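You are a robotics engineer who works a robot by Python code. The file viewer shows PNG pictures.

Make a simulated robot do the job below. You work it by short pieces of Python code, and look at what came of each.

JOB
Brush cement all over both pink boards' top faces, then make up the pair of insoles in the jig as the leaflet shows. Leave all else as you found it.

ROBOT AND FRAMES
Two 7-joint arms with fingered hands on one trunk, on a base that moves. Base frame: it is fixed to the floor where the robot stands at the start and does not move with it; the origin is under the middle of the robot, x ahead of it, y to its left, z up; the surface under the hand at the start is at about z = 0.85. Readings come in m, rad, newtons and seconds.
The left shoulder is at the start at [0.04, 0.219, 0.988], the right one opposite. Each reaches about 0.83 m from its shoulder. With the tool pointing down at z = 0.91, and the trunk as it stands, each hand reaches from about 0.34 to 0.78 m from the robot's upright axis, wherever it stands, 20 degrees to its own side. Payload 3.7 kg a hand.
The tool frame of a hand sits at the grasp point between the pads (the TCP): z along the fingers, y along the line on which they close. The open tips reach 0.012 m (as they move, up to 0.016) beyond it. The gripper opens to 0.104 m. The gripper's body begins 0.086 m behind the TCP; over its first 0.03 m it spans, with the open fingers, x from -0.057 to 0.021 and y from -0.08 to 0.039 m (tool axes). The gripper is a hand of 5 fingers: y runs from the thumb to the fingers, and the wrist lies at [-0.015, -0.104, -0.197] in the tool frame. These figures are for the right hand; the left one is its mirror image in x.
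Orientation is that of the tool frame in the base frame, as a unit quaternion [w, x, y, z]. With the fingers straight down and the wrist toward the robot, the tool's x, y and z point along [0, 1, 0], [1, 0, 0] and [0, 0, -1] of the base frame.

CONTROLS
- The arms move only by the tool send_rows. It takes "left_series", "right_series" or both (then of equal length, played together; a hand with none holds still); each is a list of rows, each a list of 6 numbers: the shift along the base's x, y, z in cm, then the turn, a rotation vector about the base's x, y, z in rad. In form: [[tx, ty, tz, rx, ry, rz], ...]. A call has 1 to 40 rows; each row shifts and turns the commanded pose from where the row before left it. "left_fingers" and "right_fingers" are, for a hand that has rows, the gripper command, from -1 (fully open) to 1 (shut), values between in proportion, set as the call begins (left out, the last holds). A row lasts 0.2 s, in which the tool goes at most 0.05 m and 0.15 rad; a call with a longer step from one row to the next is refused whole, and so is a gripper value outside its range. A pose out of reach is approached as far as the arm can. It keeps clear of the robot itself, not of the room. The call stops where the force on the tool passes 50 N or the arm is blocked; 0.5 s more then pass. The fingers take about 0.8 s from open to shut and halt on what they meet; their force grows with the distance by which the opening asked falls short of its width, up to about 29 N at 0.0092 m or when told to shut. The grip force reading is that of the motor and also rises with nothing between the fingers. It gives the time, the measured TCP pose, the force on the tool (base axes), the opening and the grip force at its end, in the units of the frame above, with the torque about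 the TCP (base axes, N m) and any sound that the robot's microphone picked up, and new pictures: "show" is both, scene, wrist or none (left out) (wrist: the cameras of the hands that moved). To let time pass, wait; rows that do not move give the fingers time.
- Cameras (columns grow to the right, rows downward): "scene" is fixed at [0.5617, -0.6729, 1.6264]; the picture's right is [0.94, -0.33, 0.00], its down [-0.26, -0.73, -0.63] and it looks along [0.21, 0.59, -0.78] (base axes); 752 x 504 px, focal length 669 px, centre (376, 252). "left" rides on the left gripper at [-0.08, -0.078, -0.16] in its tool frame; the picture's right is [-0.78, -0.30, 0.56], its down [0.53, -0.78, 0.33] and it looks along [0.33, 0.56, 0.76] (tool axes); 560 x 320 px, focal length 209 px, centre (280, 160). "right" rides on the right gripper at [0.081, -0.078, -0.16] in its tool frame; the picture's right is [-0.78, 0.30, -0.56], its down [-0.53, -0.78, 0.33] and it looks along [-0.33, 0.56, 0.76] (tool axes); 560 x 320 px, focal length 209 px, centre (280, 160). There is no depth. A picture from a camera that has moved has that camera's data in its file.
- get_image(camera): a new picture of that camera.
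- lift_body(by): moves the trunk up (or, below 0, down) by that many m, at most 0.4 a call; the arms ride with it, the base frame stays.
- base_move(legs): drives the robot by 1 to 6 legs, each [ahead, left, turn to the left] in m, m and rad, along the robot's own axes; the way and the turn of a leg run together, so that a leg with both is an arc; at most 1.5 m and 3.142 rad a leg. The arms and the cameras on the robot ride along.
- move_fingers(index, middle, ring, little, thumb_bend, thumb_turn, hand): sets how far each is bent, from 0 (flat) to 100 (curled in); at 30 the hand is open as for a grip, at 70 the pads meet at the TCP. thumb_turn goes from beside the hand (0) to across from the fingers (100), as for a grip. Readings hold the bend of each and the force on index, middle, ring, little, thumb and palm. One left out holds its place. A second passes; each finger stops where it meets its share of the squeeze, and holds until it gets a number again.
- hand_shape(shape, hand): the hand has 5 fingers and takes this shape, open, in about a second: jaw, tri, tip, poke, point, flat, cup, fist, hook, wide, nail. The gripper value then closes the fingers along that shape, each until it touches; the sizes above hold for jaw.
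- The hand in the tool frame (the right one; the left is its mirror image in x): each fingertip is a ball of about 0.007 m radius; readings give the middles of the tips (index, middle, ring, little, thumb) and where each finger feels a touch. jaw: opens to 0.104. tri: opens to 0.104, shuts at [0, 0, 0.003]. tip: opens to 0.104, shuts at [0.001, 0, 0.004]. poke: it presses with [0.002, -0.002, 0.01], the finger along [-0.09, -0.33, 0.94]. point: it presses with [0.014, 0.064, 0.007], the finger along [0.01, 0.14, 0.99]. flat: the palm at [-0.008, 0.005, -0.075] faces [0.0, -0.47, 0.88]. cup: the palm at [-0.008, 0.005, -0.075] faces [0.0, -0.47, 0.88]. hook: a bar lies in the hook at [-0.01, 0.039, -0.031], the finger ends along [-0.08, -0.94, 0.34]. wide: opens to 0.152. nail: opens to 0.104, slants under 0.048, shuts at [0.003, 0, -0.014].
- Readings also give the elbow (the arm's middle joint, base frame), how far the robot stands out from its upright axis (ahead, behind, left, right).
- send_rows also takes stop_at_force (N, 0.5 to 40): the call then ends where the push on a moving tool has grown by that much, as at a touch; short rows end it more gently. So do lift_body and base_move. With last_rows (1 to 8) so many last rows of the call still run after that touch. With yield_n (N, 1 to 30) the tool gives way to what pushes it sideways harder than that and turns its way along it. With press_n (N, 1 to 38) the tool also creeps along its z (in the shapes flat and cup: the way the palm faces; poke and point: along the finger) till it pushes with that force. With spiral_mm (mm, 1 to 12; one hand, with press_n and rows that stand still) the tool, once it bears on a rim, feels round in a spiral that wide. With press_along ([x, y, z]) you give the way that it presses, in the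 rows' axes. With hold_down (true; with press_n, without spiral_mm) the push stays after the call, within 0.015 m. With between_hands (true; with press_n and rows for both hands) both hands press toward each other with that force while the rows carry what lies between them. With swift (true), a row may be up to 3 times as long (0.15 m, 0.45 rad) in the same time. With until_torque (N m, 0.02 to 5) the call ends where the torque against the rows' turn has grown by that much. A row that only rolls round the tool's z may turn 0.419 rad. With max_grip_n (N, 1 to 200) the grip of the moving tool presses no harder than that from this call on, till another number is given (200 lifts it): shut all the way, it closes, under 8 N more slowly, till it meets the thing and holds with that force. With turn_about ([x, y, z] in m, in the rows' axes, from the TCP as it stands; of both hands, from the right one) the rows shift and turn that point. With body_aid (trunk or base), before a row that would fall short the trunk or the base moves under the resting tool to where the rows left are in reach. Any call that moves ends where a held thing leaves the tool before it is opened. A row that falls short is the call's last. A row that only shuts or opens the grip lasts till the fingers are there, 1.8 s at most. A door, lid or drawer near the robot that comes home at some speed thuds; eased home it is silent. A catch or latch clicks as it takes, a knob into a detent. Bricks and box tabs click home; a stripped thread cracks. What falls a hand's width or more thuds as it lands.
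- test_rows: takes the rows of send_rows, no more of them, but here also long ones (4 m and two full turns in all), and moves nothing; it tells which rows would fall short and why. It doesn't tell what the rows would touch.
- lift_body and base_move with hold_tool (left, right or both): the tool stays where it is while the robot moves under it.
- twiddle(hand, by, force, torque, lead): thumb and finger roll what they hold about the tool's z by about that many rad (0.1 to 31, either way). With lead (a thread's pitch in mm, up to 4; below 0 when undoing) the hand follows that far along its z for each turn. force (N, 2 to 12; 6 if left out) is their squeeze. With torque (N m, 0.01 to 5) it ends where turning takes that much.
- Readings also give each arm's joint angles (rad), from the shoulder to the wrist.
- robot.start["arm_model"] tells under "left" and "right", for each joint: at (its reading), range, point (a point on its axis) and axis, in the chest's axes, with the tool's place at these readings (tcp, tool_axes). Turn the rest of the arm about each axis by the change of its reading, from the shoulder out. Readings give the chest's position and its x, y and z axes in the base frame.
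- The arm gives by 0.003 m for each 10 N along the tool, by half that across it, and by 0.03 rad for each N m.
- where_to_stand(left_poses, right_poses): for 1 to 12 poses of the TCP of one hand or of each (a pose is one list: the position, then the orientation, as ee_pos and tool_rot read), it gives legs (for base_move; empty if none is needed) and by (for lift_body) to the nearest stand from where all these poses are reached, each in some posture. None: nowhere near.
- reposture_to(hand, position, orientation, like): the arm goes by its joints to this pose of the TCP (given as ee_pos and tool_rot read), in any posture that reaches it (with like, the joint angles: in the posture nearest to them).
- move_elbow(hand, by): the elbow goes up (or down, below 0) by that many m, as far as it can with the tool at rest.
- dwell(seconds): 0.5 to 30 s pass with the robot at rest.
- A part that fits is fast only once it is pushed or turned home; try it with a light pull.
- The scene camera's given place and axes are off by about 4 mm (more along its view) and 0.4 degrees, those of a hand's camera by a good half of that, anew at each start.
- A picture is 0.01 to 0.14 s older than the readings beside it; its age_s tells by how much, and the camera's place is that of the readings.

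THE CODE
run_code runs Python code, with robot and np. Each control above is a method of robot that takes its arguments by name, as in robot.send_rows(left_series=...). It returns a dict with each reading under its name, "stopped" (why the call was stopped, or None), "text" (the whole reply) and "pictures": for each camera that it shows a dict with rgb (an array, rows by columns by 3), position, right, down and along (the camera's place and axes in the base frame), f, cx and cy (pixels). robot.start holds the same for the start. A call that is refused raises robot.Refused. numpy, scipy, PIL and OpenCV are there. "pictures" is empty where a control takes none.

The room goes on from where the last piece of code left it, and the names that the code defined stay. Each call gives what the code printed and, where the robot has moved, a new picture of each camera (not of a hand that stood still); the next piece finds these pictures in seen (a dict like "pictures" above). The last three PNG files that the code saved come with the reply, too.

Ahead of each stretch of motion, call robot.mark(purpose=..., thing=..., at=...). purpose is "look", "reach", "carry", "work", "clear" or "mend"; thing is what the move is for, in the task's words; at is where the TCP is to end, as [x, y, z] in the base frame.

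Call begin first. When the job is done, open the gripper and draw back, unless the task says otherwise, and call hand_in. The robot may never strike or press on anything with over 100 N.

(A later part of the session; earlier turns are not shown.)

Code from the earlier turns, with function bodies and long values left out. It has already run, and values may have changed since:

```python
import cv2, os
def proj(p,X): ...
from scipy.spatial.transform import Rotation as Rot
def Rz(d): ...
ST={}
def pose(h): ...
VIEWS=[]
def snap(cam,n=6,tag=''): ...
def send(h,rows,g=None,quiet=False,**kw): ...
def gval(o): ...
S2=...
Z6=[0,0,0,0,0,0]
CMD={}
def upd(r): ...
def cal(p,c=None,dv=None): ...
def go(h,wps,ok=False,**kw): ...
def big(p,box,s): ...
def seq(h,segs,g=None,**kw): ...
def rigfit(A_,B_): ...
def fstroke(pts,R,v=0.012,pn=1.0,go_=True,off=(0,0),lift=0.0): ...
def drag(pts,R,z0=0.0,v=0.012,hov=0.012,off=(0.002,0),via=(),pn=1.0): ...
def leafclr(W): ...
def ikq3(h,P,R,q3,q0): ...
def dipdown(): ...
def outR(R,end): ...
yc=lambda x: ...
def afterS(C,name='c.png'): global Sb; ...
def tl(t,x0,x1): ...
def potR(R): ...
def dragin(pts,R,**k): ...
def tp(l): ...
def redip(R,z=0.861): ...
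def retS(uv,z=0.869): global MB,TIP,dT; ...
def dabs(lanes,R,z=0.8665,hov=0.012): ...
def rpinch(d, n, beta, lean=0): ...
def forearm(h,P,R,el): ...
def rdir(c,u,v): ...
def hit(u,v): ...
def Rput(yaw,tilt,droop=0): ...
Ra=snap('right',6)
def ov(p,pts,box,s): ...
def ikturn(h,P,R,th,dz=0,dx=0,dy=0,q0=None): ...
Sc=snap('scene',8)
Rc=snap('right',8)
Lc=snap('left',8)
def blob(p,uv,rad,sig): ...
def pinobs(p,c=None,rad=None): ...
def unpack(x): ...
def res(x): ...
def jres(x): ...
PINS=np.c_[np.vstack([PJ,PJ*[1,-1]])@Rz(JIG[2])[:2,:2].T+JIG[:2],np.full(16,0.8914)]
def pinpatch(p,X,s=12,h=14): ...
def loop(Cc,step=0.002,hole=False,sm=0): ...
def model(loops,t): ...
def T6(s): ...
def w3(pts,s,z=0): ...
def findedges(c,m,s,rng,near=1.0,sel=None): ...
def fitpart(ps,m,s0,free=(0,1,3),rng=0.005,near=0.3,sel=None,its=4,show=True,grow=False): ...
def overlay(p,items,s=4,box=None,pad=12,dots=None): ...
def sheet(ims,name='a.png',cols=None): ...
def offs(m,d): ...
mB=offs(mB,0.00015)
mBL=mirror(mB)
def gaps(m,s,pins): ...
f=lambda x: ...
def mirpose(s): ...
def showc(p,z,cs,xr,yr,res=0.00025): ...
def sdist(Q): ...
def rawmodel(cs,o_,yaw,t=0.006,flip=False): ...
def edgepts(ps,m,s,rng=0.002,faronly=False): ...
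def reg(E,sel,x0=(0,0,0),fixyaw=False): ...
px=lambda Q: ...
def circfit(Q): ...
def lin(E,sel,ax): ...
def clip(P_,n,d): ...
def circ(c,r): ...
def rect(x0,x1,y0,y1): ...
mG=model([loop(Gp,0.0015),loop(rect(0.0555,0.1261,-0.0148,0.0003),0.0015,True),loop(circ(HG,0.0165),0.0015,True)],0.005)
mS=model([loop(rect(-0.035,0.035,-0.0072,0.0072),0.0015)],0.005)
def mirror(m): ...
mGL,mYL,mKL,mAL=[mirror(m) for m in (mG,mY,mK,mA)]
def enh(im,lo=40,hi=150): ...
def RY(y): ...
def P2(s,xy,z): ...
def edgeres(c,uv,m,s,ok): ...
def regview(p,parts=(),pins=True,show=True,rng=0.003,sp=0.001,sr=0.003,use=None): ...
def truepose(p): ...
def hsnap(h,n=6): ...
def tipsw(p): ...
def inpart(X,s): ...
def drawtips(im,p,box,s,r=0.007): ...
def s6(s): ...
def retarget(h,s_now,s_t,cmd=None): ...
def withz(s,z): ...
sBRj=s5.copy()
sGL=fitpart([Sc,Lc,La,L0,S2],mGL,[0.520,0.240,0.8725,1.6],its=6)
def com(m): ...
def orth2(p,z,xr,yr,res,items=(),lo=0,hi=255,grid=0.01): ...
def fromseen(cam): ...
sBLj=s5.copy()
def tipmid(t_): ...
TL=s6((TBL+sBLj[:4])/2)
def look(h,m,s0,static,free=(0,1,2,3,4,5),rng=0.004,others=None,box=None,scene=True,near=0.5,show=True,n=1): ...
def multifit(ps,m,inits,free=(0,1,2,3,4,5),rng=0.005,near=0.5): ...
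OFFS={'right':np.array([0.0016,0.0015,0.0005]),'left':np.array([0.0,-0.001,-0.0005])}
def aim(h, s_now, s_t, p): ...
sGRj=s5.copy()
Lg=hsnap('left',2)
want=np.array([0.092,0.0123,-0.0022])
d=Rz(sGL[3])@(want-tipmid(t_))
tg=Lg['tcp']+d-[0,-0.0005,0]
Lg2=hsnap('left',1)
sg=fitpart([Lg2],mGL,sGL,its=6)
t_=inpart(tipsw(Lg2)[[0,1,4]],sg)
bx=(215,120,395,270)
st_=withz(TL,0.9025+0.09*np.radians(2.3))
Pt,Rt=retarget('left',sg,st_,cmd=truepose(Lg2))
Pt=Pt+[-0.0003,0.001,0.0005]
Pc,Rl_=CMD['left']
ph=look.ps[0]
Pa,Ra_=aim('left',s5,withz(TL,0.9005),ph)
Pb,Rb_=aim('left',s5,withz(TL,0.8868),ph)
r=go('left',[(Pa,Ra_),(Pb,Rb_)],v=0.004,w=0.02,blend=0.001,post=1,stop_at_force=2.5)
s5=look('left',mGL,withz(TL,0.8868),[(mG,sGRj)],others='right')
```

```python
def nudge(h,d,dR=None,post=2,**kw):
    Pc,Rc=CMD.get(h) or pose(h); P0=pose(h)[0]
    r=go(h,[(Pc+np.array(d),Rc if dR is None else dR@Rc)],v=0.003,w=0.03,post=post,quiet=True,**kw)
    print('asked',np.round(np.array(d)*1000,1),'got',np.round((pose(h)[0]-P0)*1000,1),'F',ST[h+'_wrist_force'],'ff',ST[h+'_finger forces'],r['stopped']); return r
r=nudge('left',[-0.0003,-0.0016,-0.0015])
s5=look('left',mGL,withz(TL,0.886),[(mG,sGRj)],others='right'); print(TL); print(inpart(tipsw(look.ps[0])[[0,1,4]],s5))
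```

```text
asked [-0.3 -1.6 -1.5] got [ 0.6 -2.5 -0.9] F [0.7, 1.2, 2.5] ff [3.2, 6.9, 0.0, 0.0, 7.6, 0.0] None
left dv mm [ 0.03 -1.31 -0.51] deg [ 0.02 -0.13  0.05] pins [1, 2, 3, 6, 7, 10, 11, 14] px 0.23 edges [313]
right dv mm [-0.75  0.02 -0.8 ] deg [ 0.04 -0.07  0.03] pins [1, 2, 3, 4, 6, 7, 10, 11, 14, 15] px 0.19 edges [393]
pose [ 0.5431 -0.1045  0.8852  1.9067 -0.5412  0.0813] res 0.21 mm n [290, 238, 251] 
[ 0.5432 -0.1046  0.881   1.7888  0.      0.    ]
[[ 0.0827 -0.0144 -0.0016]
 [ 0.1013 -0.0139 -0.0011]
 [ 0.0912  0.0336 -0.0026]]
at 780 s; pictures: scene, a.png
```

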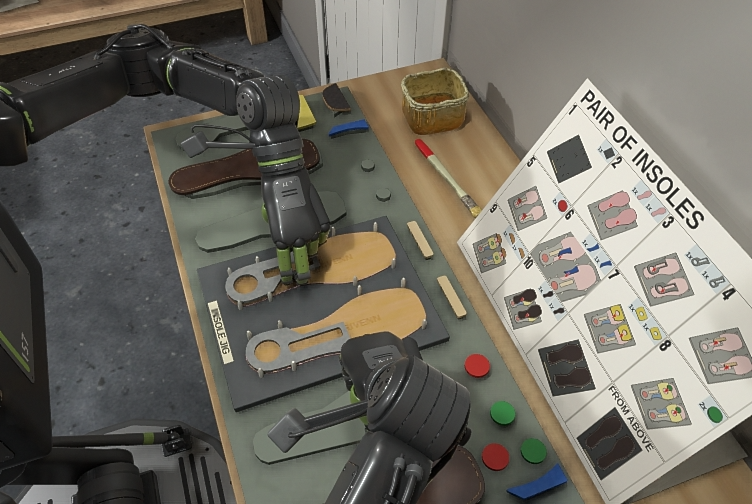

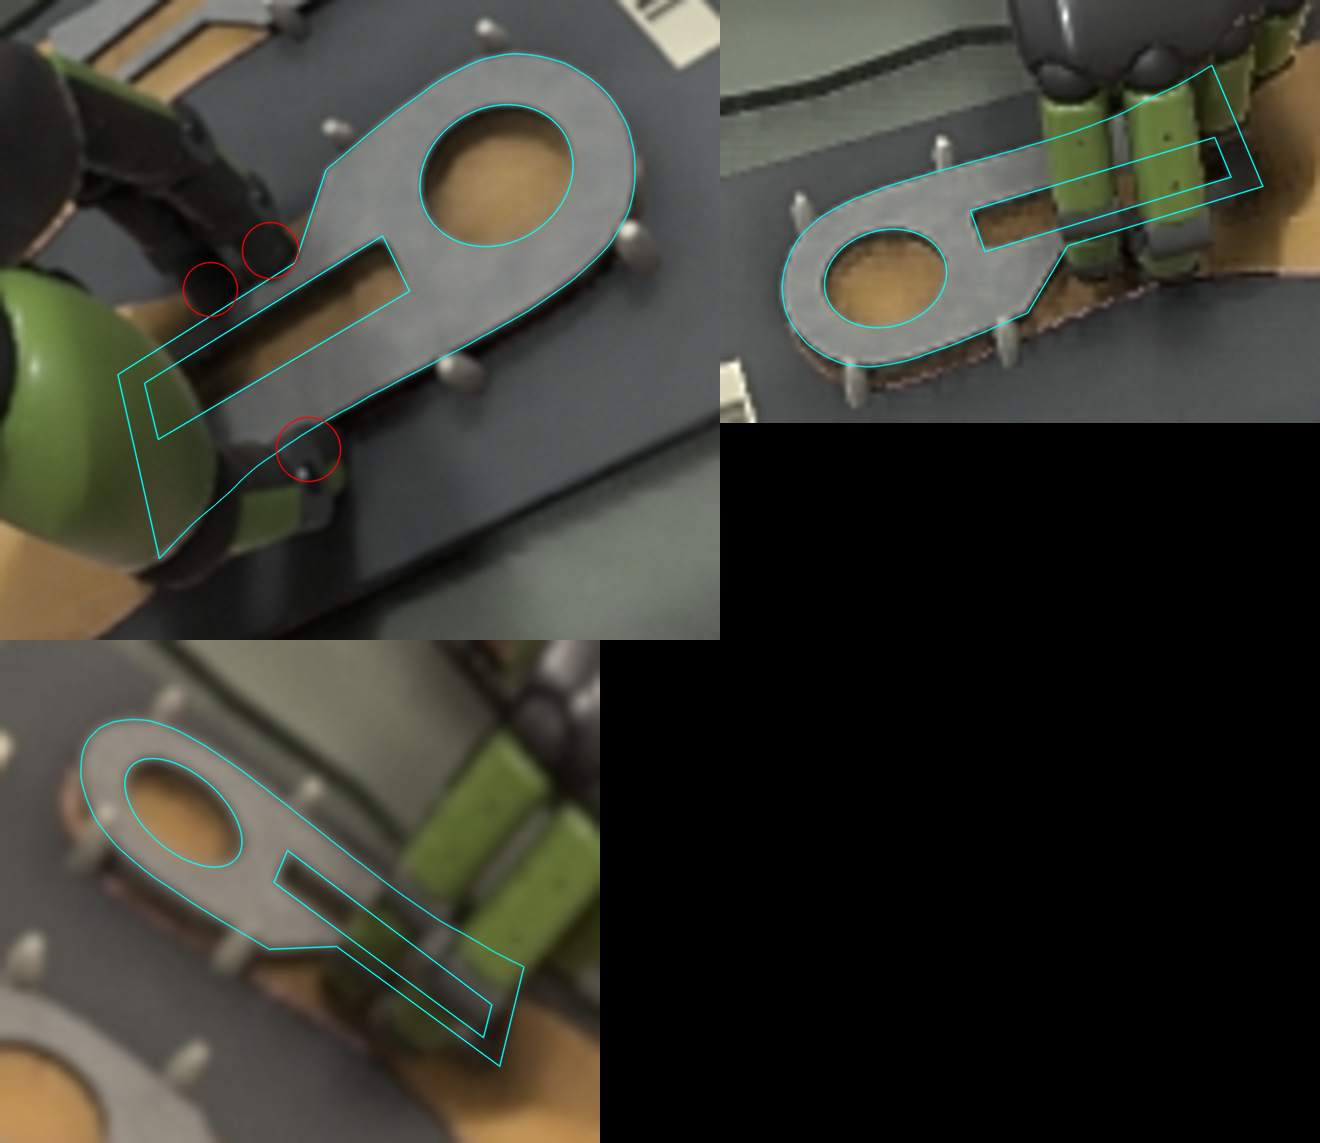

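```python
robot.mark(purpose='clear',thing='left grey heel frame',at=[0.635,-0.091,0.92])
r=send('left',[[0,0,0.08,0,0,0]],None,quiet=True)
r=send('left',[[0,0,0.03,0,0,0],Z6],gval(0.048),max_grip_n=200)
P_,R_=pose('left'); CMD['left']=None
r=go('left',[(P_+[0,0,0.03],RY(-88.3))],v=0.015)
s5=look('left',mGL,withz(TL,0.881),[(mG,sGRj)],others='right',n=2,box=(215,100,400,270)); print(TL)
```

```text
t782.3 stop: None left P[ 0.6348 -0.092   0.8876] F[-0.1 -0.2  0.2] open 0.0489 grip 0.0 ff[0.0, 0.2, 0.0, 0.0, 0.1, 0.1] q[ 1.3   0.69 -1.2   1.86  1.75 -1.23 -0.46]
t783.6 stop: None left P[ 0.6344 -0.0906  0.917 ] F[ 0.6 -0.4 -0.2] open 0.0480 grip 0.1 ff[0.0, 0.0, 0.0, 0.0, 0.0, 0.1] q[ 1.36  0.68 -1.17  1.88  1.75 -1.27 -0.4 ]
left dv mm [-0.11  0.16 -1.21] deg [ 0.   -0.1   0.05] pins [0, 1, 2, 3, 6, 7, 10, 11, 14, 15] px 0.15 edges [296]
right dv mm [-0.59  0.08 -0.71] deg [-0.06 -0.03  0.07] pins [2, 3, 4, 6, 7, 10, 11, 14, 15] px 0.18 edges [396]
pose [ 0.5435 -0.1022  0.8808  0.8255 -0.0993  0.2776] res 0.18 mm n [322, 264, 282] 
[ 0.5432 -0.1046  0.881   1.7888  0.      0.    ]
at 784 s; pictures: scene, left, a.png
```

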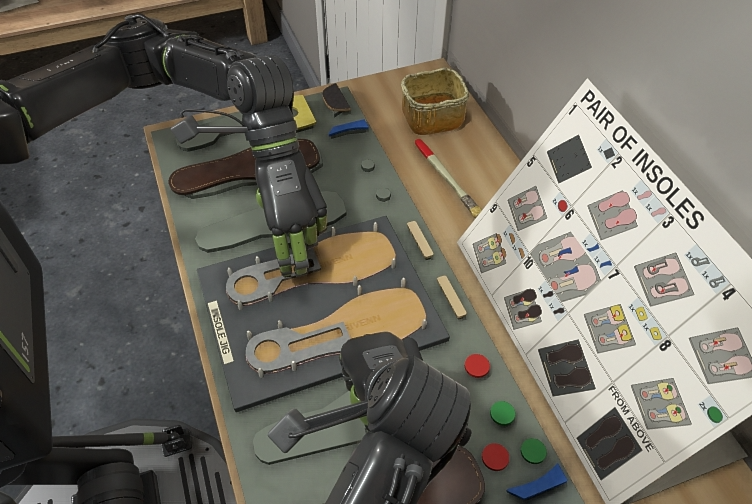

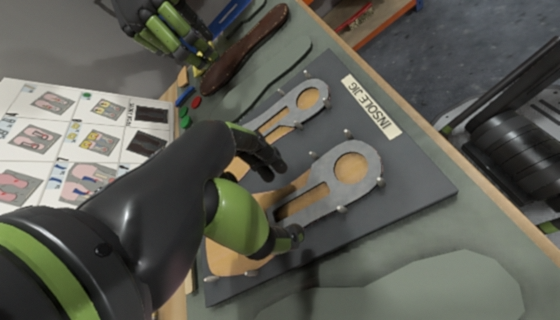

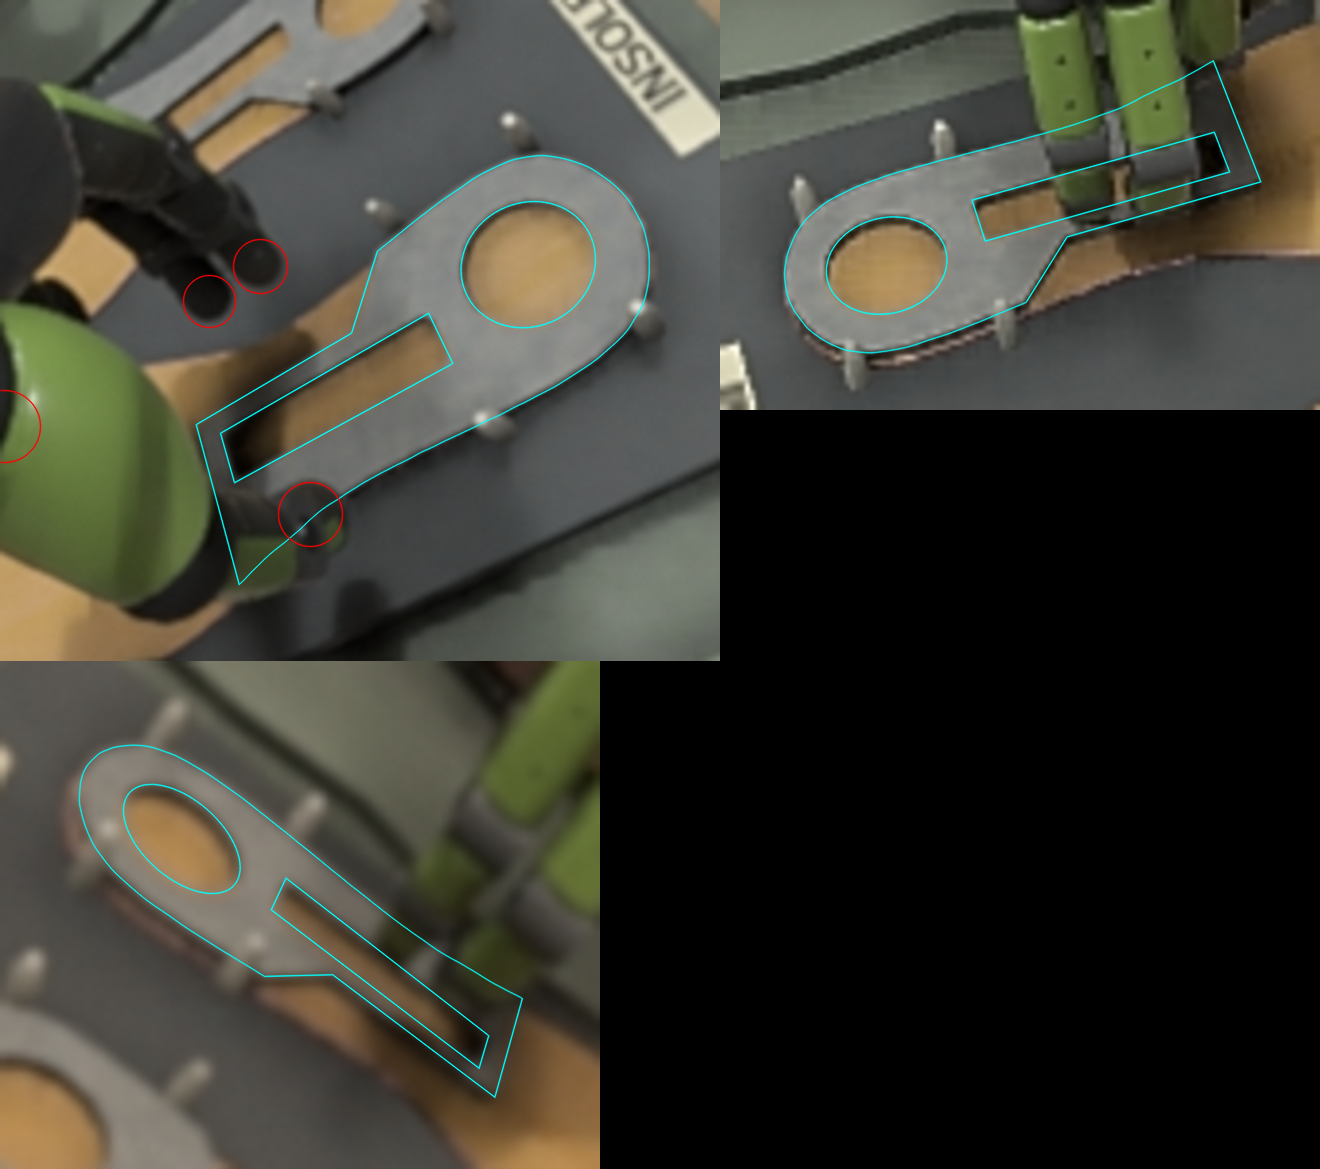

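```python
sGLj=s5.copy(); sGLj[4:]=0; sGLj[2]=0.8808
ps=look.ps
selL=(mBL['p'][:,0]>0.137)|((mBL['p'][:,0]>0.07)&(mBL['p'][:,1]<0))
s_=fitpart(ps,mBL,sBLj,sel=selL,near=0.5); print(sBLj)
selR=(mB['p'][:,0]>0.137)|((mB['p'][:,0]>0.07)&(mB['p'][:,1]>0))
s_=fitpart(ps,mB,sBRj,sel=selR,near=0.5); print(sBRj)
for p_ in ps: fitpart([p_],mGL,sGLj,grow=True,near=0.5)
s_=fitpart(ps,mG,sGRj,near=0.5,grow=True)
print(np.round(gaps(mGL,sGLj,PINS[[2,3,6,7]])*1000,2),np.round(gaps(mG,sGRj,PINS[[10,11,14,15]])*1000,2))
sheet([orth2(ps[0],0.8808,(0.53,0.69),(-0.15,-0.055),0.0002,[(mGL,sGLj)],20,220),orth2(ps[1],0.8808,(0.53,0.69),(-0.15,-0.055),0.0002,[(mGL,sGLj)],20,220),orth2(ps[1],0.8808,(0.53,0.69),(-0.26,-0.165),0.0002,[(mG,sGRj)],20,220)])
```

```text
pose [ 0.543  -0.1035  0.876   1.5967  0.      0.    ] res 0.27 mm n [106, 151, 139] 
[ 0.5431 -0.1047  0.876   1.8961  0.      0.    ]
pose [ 0.5465 -0.2117  0.876   1.4795  0.      0.    ] res 0.18 mm n [34, 135, 89] 
[ 0.5462 -0.2121  0.876   1.6293  0.      0.    ]
pose [ 0.5434 -0.1022  0.8808  0.7805  0.      0.    ] res 0.11 mm n [317] grow -0.13
pose [ 0.5434 -0.1021  0.8808  0.8214  0.      0.    ] res 0.15 mm n [260] grow -0.16
pose [ 0.5437 -0.1022  0.8808  1.0772  0.      0.    ] res 0.28 mm n [281] grow 0.19
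pose [ 0.547  -0.2116  0.8808  1.5579  0.      0.    ] res 0.20 mm n [297, 258, 397] grow -0.06
[2.17 2.32 5.34 5.62] [3.81 4.29 3.62 3.8 ]
at 784 s; pictures: a.png
```

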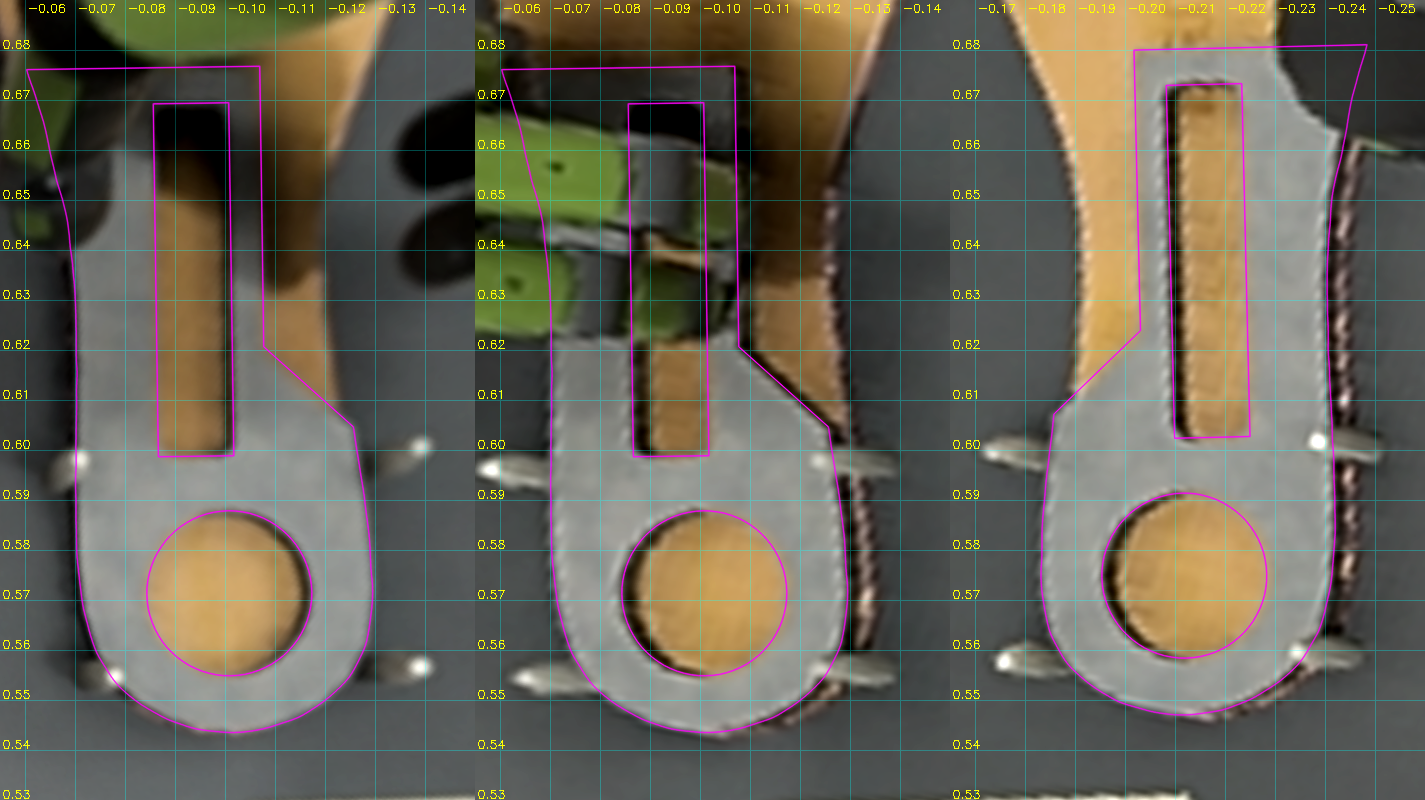

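```python
sBLj=np.array([0.543,-0.1038,0.876,1.65,0,0]); sBRj=np.array([0.5464,-0.2118,0.876,1.55,0,0]); sGRj=np.array([0.547,-0.2115,0.8808,1.48,0,0])
mS['col']=[205,180,135]; mS['ct']=0.06
sSL=fitpart([S2,Sc,Ra,Rc,Lc],mS,[0.8315,-0.0951,0.873,91.7],free=(0,1,2,3),rng=0.003); sSR=fitpart([S2,Sc,Ra,Rc,Lc],mS,[0.8348,-0.2046,0.873,91.5],free=(0,1,2,3),rng=0.003)
robot.mark(purpose='reach',thing='wooden shank for the left insole',at=[0.8315,-0.092,0.857])
r=upd(robot.hand_shape(shape='nail',hand='left'))
Rl_=RY(sSL[3]-90); tg=np.array([sSL[0],sSL[1]+0.003,0.875])
r=go('left',[((0.70,-0.09,0.93),RY(-55)),(tg+[-0.015,0,0.03],RY(-5)),(tg,Rl_)],g=gval(0.026),v=0.03,w=0.13,blend=0.02,post=1)
print(ST['left_fingertips'],ST['left_opening'])
Lg=hsnap('left',3); Sg=snap('scene',3); regview(Lg,[(mS,sSL),(mS,sSR)]); t_=inpart(tipsw(Lg),sSL); print(t_)
bx=(230,130,330,250); bx2=(380,170,460,270); 
def tipson(p,ph,box,s):
    im=big(p,box,s); c=cal(p)
    for X in tipsw(ph)[[0,4]]:
        u=proj(c,X); rad=0.006*c['f']/((X-c['position'])@c['along']); cv2.circle(im,tuple(np.round((u-box[:2])*s).astype(int)),int(rad*s),(255,0,0),1,cv2.LINE_AA)
    return im
sheet([drawtips(overlay(Lg,[(mS,sSL)],7,bx),Lg,bx,7,0.006),tipson(Sg,Lg,bx2,8)])
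```

```text
pose [ 0.8316 -0.0949  0.8727 91.6805  0.      0.    ] res 0.17 mm n [102, 102, 94, 76, 100] 
pose [ 0.8348 -0.2047  0.8727 91.6368  0.      0.    ] res 0.18 mm n [102, 45, 77, 102, 99] 
t788.1 stop: None left P[ 0.83   -0.0914  0.8723] F[ 0.8 -0.9  0.8] open 0.0260 grip 0.0 ff[0.0, 0.1, 0.1, 0.0, 0.0, 0.0] q[ 1.46  0.35 -1.4   1.43  0.87 -1.37  1.1 ]
[[-0.0025, 0.0205, -0.0137], [0.009, -0.0041, -0.0466], [0.0255, -0.0068, -0.0556], [0.0353, -0.0085, -0.0619], [-0.0018, -0.0211, -0.0156]] 0.026
left dv mm [-0.67  1.4  -0.55] deg [-0.12 -0.03 -0.02] pins [0, 4, 12] px 0.29 edges [87, 102]
[[ 0.0025 -0.0185  0.0127]
 [ 0.0142  0.0059  0.0457]
 [ 0.0308  0.0086  0.0546]
 [ 0.0406  0.0102  0.0608]
 [ 0.0033  0.0231  0.0148]]
at 788 s; pictures: scene, left, a.png
```

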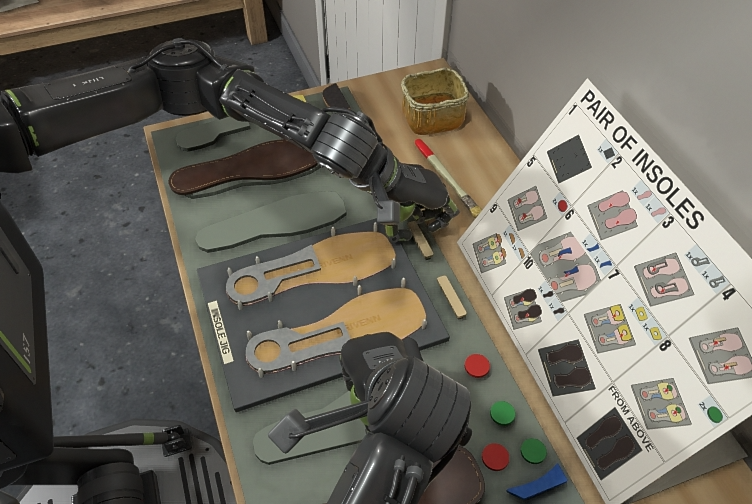

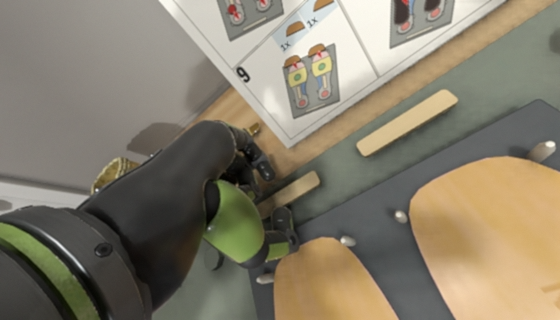

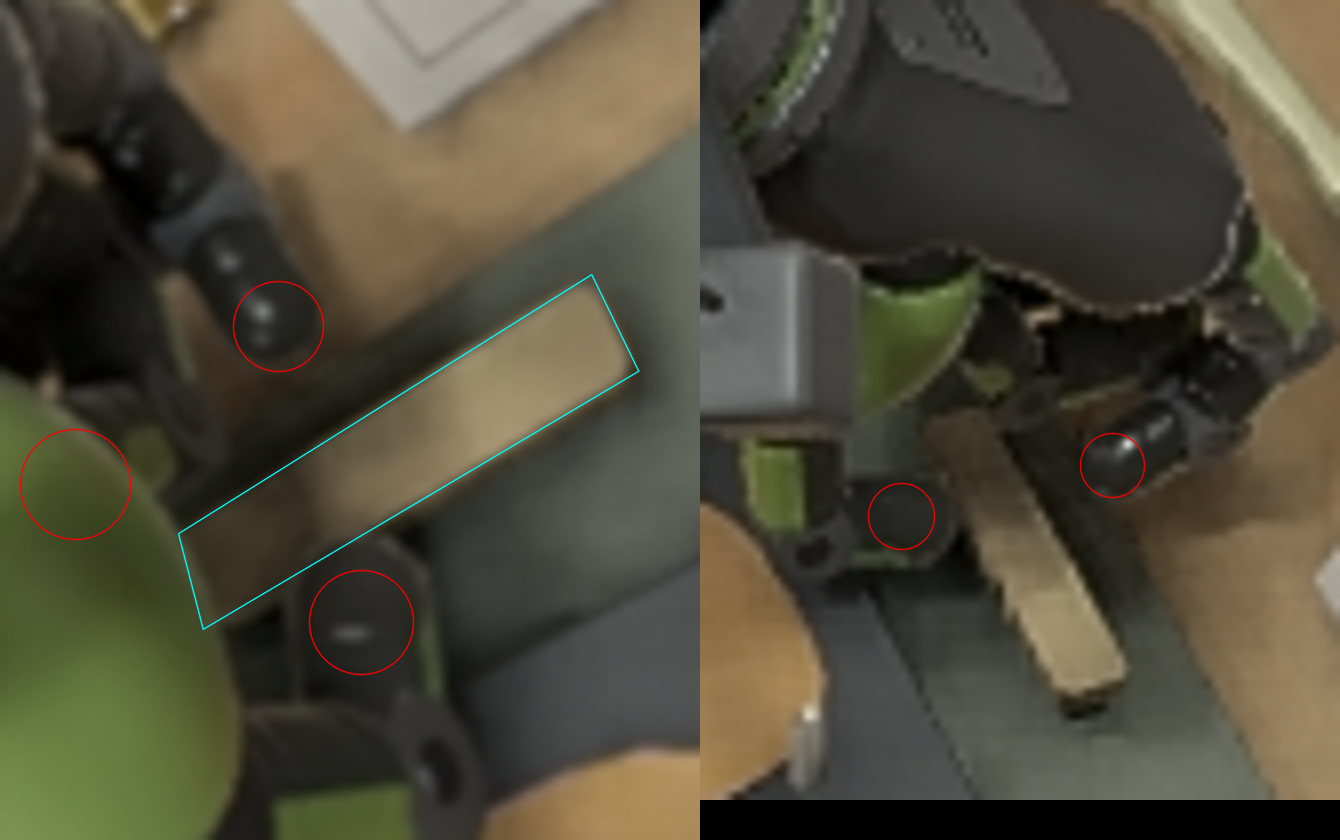

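```python
d=Rz(sSL[3])@np.array([-0.0025,-0.0015,-0.0092]); tg=Lg['tcp']+d; print(tg)
r=go('left',[(tg+[0,0,0.004],Rl_),(tg,Rl_)],v=0.003,blend=0.001,post=1,stop_at_force=2.0)
print(r.get('left_touch'))
Lg=hsnap('left',1); Sg=snap('scene',1); regview(Lg,[(mS,sSL),(mS,sSR)]); t_=inpart(tipsw(Lg)[[0,4]],sSL); print(t_)
sheet([drawtips(overlay(Lg,[(mS,sSL)],7,bx),Lg,bx,7,0.006),tipson(Sg,Lg,bx2,8)])
```

```text
[ 0.8316 -0.0939  0.8631]
t790.0 stop: stopped in row 7 (left hand): the force on the tool changed by as much as was asked; the commanded pose now lies on the row's line, as far along as the tool got left P[ 0.8321 -0.094   0.864 ] F[-0.1 -0.3  1.7] open 0.0260 grip 0.1 ff[0.1, 0.1, 0.0, 0.0, 0.9, 0.1] q[ 1.44  0.34 -1.4   1.42  0.86 -1.36  1.11]
[None, None, None, None, [-0.0004, -0.0452, -0.011]]
left dv mm [1.12 0.5  0.62] deg [-0.12 -0.   -0.1 ] pins [0, 4, 12] px 0.31 edges [75, 102]
[[-0.0011 -0.0222  0.0056]
 [-0.0002  0.0194  0.0076]]
at 790 s; pictures: scene, left, a.png
```

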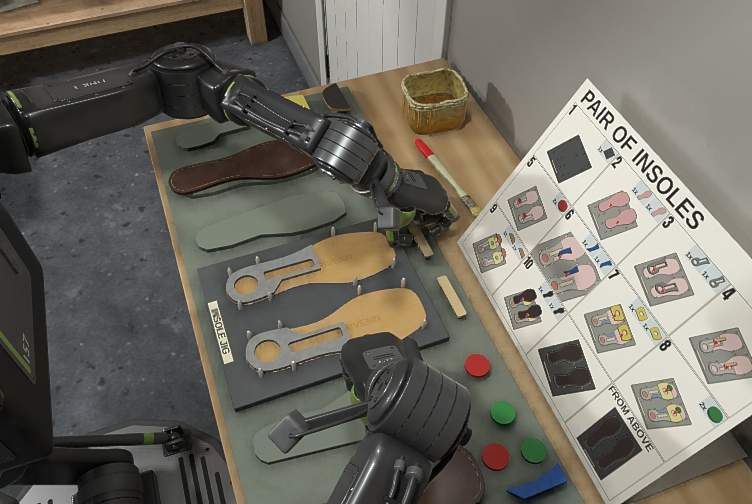

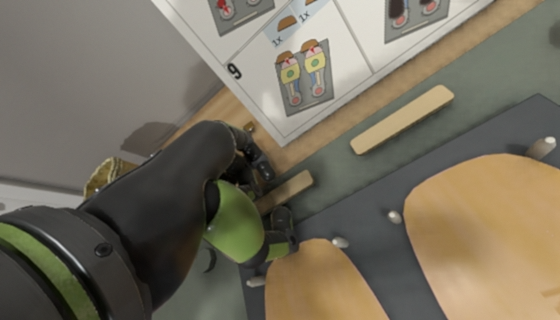

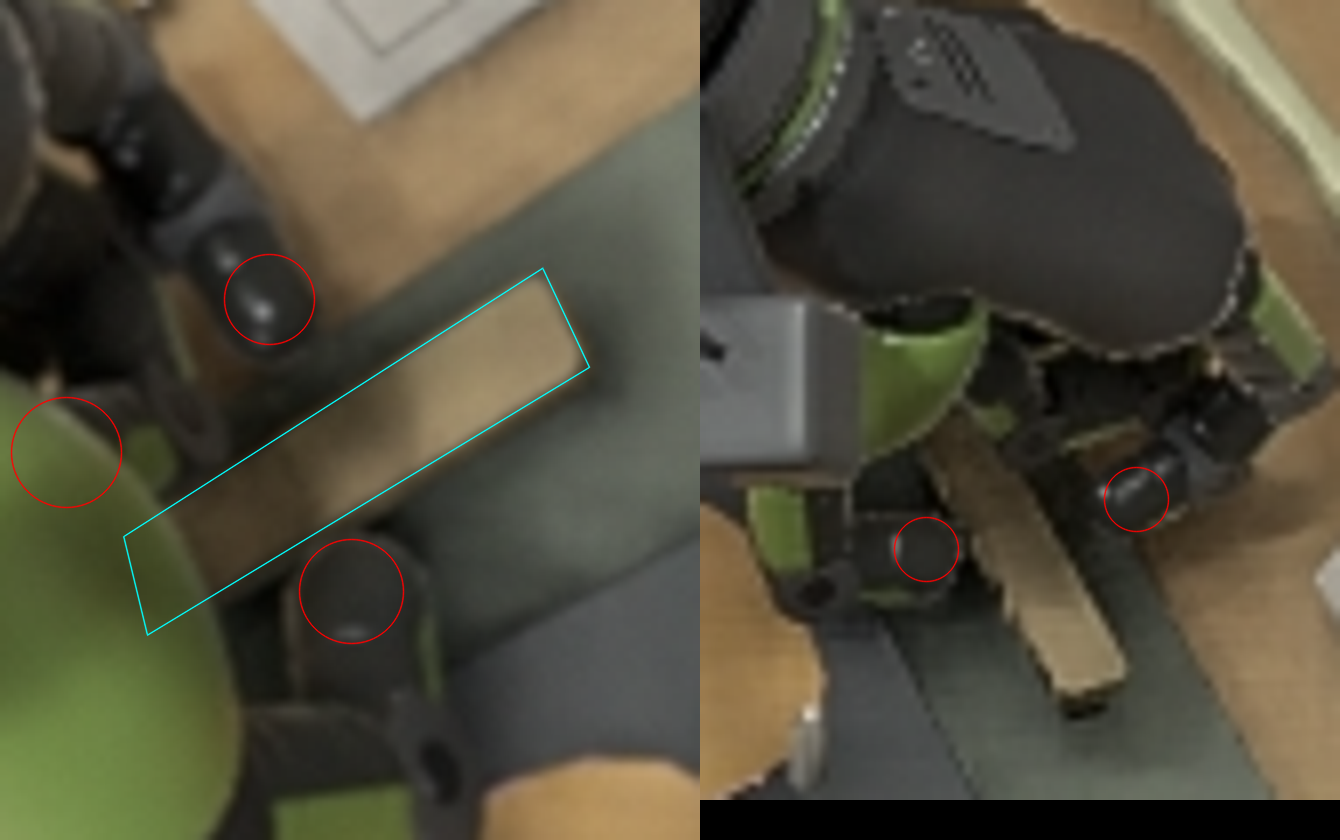

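```python
MOUNT={}
for h in('left','right'):
    T_=[];Q_=[]
    for v in VIEWS:
        if v['cam']==h:
            cal(v); M=v['raw']['M']; U,_,Vt=np.linalg.svd(M); T_.append(v['R'].T@(v['raw']['position']-v['tcp'])); Q_.append(v['R'].T@U@Vt)
    T_=np.array(T_); Rm=Rot.from_matrix(np.array(Q_)); MOUNT[h]=(np.median(T_,0),Rm.mean().as_matrix())
    print(h,MOUNT[h][0],'spread mm',np.round(np.percentile(np.abs(T_-MOUNT[h][0]),[50,90],axis=0)*1000,2),np.round(np.degrees(np.percentile((Rm*Rm.mean().inv()).magnitude(),[50,90])),3))
    print(np.round((T_[-14:]-MOUNT[h][0])*1000,1).tolist())
r=robot.get_image(camera='left'); print(r['text'],r['taken'],{k:v for k,v in r['pictures']['left'].items() if k!='rgb'})
```

```text
left [-0.0804 -0.0781 -0.1593] spread mm [[0.68 0.64 0.51]
 [1.43 1.54 1.63]] [0.127 0.201]
[[-0.0, 0.0, 0.4], [0.5, -1.1, 2.9], [0.5, -1.0, 2.8], [0.5, -1.0, 2.8], [0.5, -1.1, 2.9], [0.5, -1.0, 2.8], [0.7, 0.8, -0.6], [1.1, -0.4, -0.1], [-2.1, 0.0, -0.7], [1.3, 0.1, 2.1], [0.3, -0.5, 0.9], [0.0, 1.6, 0.1], [-0.0, 2.3, -0.6], [0.7, -0.6, 0.3]]
right [ 0.0803 -0.0776 -0.1593] spread mm [[0.58 0.49 0.58]
 [1.29 1.58 1.05]] [0.134 0.213]
[[-0.2, -0.4, -0.6], [0.9, -0.0, 0.7], [0.1, 0.3, 0.8], [-0.7, 0.9, -0.6], [0.3, -1.4, 0.4], [-0.3, -1.4, 0.1], [0.0, 0.3, 2.3], [1.2, -1.7, 1.1], [0.3, 1.4, -1.0], [0.4, 0.1, -0.1], [0.6, 0.6, -0.9], [0.6, 0.6, -0.9], [0.5, 0.8, -0.9], [0.6, 0.7, -0.9]]
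taken  {'position': array([ 0.7561, -0.175 ,  1.0237]), 'right': array([-0.2786, -0.786 , -0.5519]), 'down': array([-0.792,  0.513, -0.331]), 'along': array([ 0.5433,  0.3449, -0.7654]), 'f': 209.0, 'cx': 280.0, 'cy': 160.0, 'age_s': 0.037}
at 790 s; pictures: none, as the robot has not moved
```

```python
def camtool(p):
    cal(p); M=p['raw']['M']; U,_,Vt=np.linalg.svd(M); t,Rm=MOUNT[p['cam']]; R_=U@Vt@Rm.T
    p['R']=R_; p['tcp']=p['raw']['position']-R_@t; return p
def hsnap(h,n=6):
    p=snap(h,n); p['tips']=np.array(ST[h+'_fingertips']); return camtool(p)
_fromseen=fromseen
def fromseen(cam):
    p=_fromseen(cam); return p if cam=='scene' else camtool(p)
camtool(Lg); regview(Lg,[(mS,sSL),(mS,sSR),]); t_=inpart(tipsw(Lg)[[0,4]],sSL); print(t_,truepose(Lg)[0])
Rg=hsnap('right',3); regview(Rg,[(mG,sGRj),(mGL,sGLj)])
def tipson(p,ph,box,s):
    im=big(p,box,s); c=cal(p)
    for X,r_ in zip(tipsw(ph)[[0,4]],(0.006,0.0075)):
        u=proj(c,X); rad=r_*c['f']/((X-c['position'])@c['along']); cv2.circle(im,tuple(np.round((u-box[:2])*s).astype(int)),int(rad*s),(255,0,0),1,cv2.LINE_AA)
    return im
u=proj(cal(Rg),sSL[:3]); b3=(int(u[0])-30,int(u[1])-30,int(u[0])+30,int(u[1])+30)
sheet([drawtips(overlay(Lg,[(mS,sSL)],7,bx),Lg,bx,7,0.006),tipson(Sg,Lg,bx2,8)])
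```

```text
left dv mm [1.12 0.5  0.62] deg [-0.12 -0.   -0.1 ] pins [0, 4, 12] px 0.31 edges [75, 102]
[[-0.0004 -0.0215  0.0052]
 [ 0.0005  0.0201  0.0073]] [ 0.8325 -0.0928  0.8643]
right dv mm [-0.32  0.5  -0.61] deg [-0.17  0.04  0.16] pins [0, 1, 2, 3, 4, 6, 7, 10, 11, 14, 15] px 0.20 edges [397, 355]
at 790 s; pictures: a.png
```

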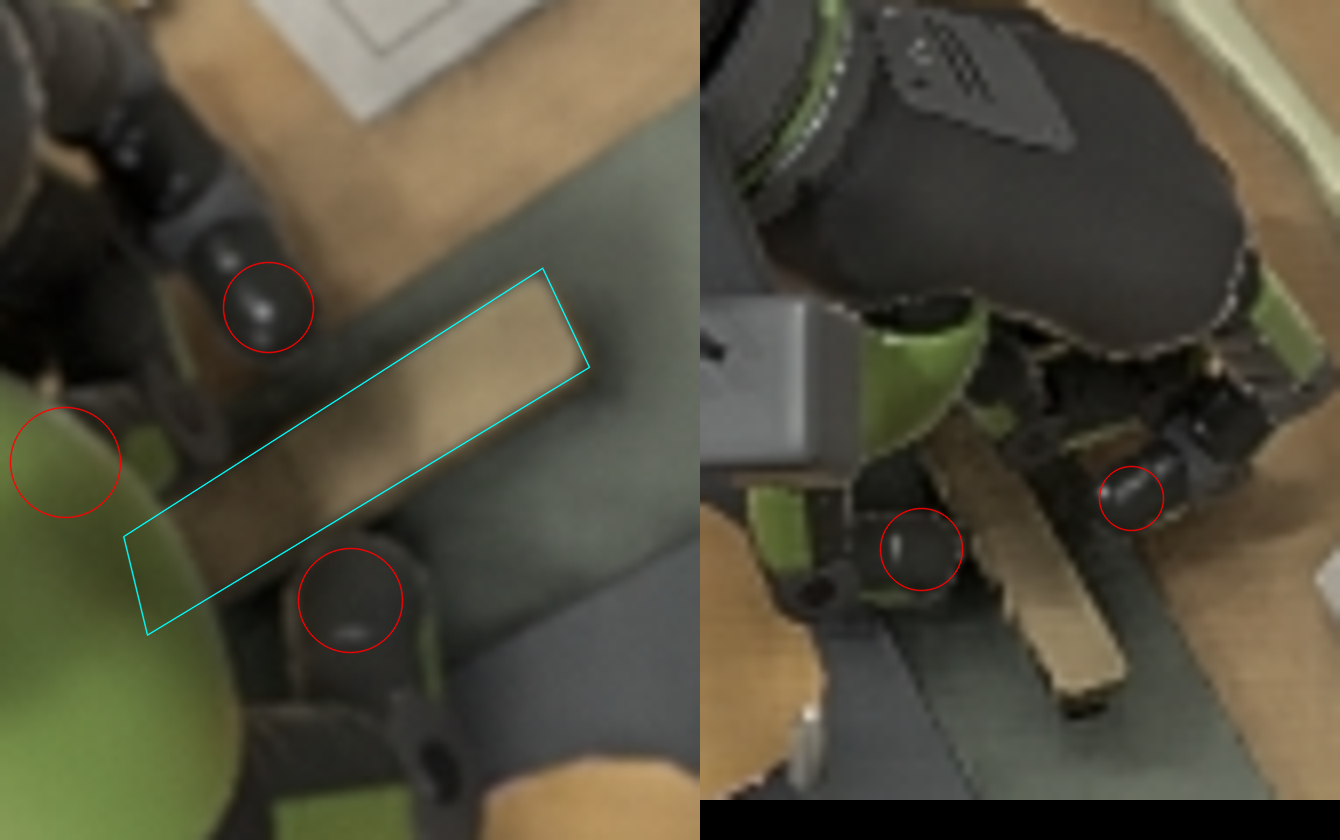

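```python
r=send('left',[Z6,[-0.07,0,-0.03,0,0.01,0],[-0.07,0,-0.06,0,0.01,0],Z6,Z6],1.0,max_grip_n=5); CMD['left']=None
print(ST['left_fingertips'],r.get('left_touch'))
Lg=hsnap('left',2); Sg=snap('scene',2); regview(Lg,[(mS,sSR)]); sg=fitpart([Lg,Sg],mS,sSL,free=(0,1,2,3),rng=0.003); t_=inpart(tipsw(Lg)[[0,4]],sg); print(t_,truepose(Lg)[0])
sheet([drawtips(overlay(Lg,[(mS,sg)],7,bx),Lg,bx,7,0.006),tipson(Sg,Lg,bx2,8)])
```

```text
t792.0 stop: None left P[ 0.8294 -0.0939  0.8646] F[-0.4  0.8  0.3] open 0.0069 grip 4.7 ff[6.5, 0.1, 0.1, 0.0, 6.3, 0.0] q[ 1.44  0.34 -1.4   1.41  0.88 -1.37  1.1 ]
[[-0.0034, 0.01, -0.0126], [0.0081, -0.003, -0.0554], [0.0243, -0.0068, -0.0629], [0.0364, -0.0063, -0.0675], [-0.0029, -0.0134, -0.0142]] [[0.0012, 0.0051, -0.0075], None, None, None, [0.0006, -0.0088, -0.0067]]
left dv mm [1.24 0.08 0.43] deg [ 0.01  0.01 -0.27] pins [0, 4, 12] px 0.36 edges [102]
pose [ 0.8256 -0.0981  0.8776 93.0791  0.      0.    ] res 0.14 mm n [67, 70] 
[[ 0.001  -0.0156 -0.0005]
 [ 0.0023  0.0077  0.0016]] [ 0.8308 -0.0931  0.8646]
at 792 s; pictures: scene, left, a.png
```

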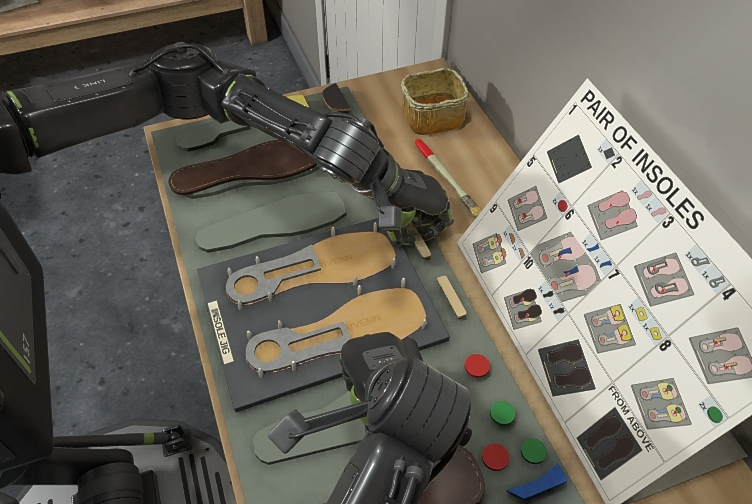

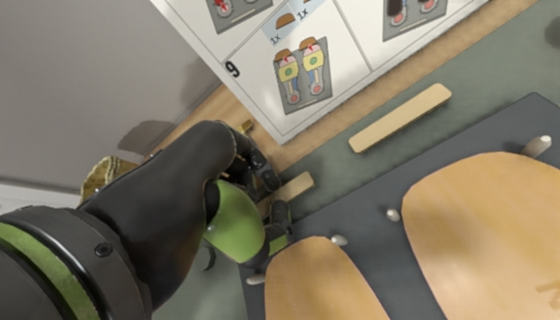

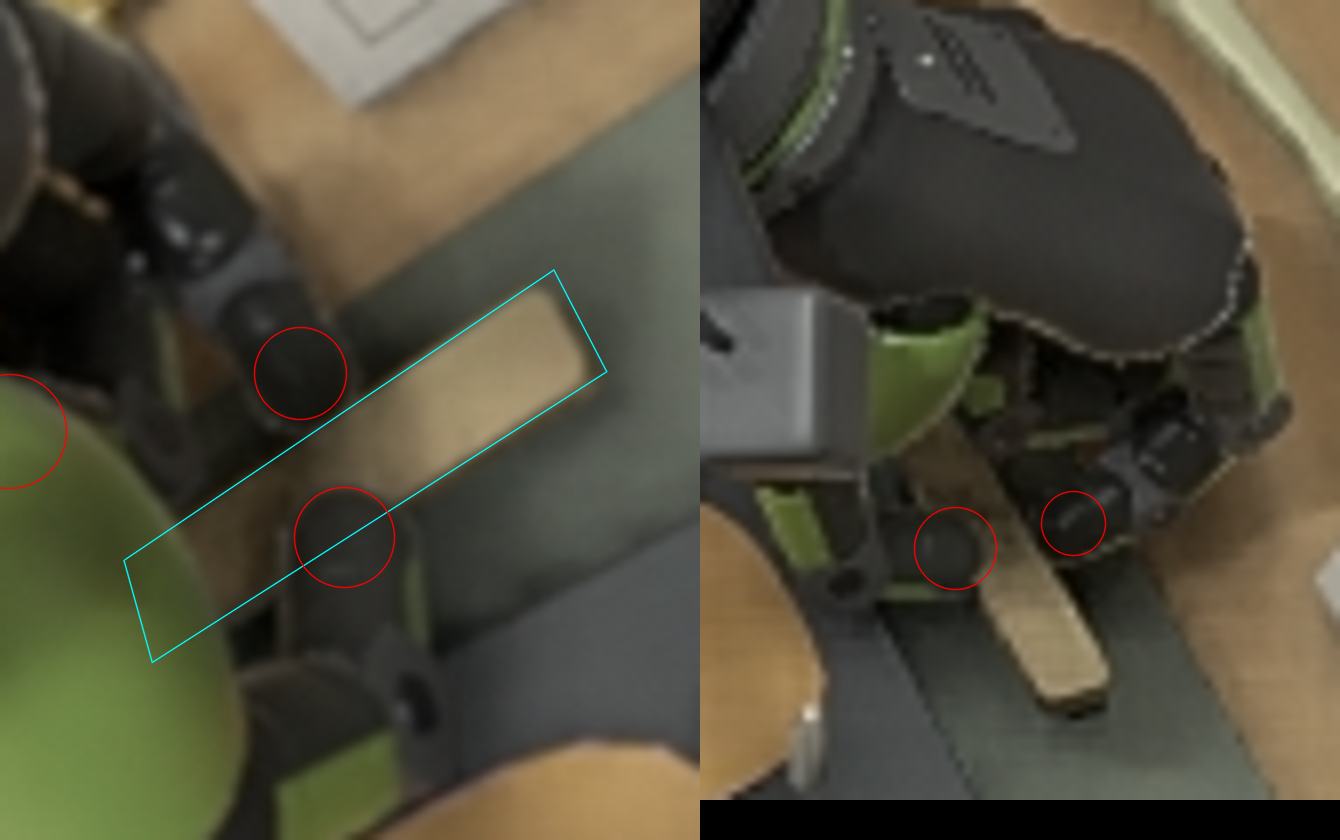

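```python
r=send('left',[[0,0,-0.06,0,0,0]]*3+[Z6],1.0,max_grip_n=2,stop_at_force=5)
print(ST['left_fingertips'],r.get('left_touch'))
r=send('left',[Z6],1.0,max_grip_n=5)
print(ST['left_fingertips'],r.get('left_touch'))
Lg=hsnap('left',2); Sg=snap('scene',2); regview(Lg,[(mS,sSR)]); sg=fitpart([Lg,Sg],mS,sSL,rng=0.003); t_=inpart(tipsw(Lg)[[0,4]],sg); print(t_,truepose(Lg)[0])
sheet([drawtips(overlay(Lg,[(mS,sg)],7,bx),Lg,bx,7,0.006),overlay(Sg,[(mS,sg)],8,bx2)])
```

```text
t793.3 stop: None left P[ 0.8301 -0.0938  0.8635] F[0.  0.6 3.2] open 0.0074 grip 1.7 ff[4.3, 0.0, 0.1, 0.0, 4.1, 0.0] q[ 1.44  0.34 -1.4   1.41  0.88 -1.37  1.1 ]
[[-0.0034, 0.01, -0.0126], [0.007, -0.0036, -0.0523], [0.025, -0.0056, -0.0596], [0.0362, -0.0071, -0.066], [-0.0029, -0.0134, -0.0142]] [[-0.0013, 0.0052, -0.008], None, None, None, [0.0008, -0.0087, -0.0063]]
t794.0 stop: None left P[ 0.8302 -0.0937  0.8635] F[-0.1  0.3  3.4] open 0.0073 grip 4.7 ff[6.3, 0.0, 0.0, 0.0, 6.2, 0.1] q[ 1.44  0.34 -1.4   1.41  0.88 -1.37  1.1 ]
[[-0.0034, 0.0103, -0.0128], [0.0082, -0.0044, -0.0549], [0.0254, -0.0054, -0.0624], [0.0372, -0.0067, -0.0672], [-0.0029, -0.0134, -0.0142]] [[-0.0014, 0.0048, -0.0075], None, None, None, [0.0009, -0.0087, -0.0067]]
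left dv mm [1.58 0.42 0.18] deg [-0.13 -0.05 -0.15] pins [0, 4, 12] px 0.34 edges [102]
pose [ 0.8277 -0.0953  0.8727 92.8638  0.      0.    ] res 0.12 mm n [66, 72] 
[[-0.0014 -0.0139  0.0032]
 [-0.0003  0.0098  0.005 ]] [ 0.8311 -0.093   0.8632]
at 794 s; pictures: scene, a.png
```

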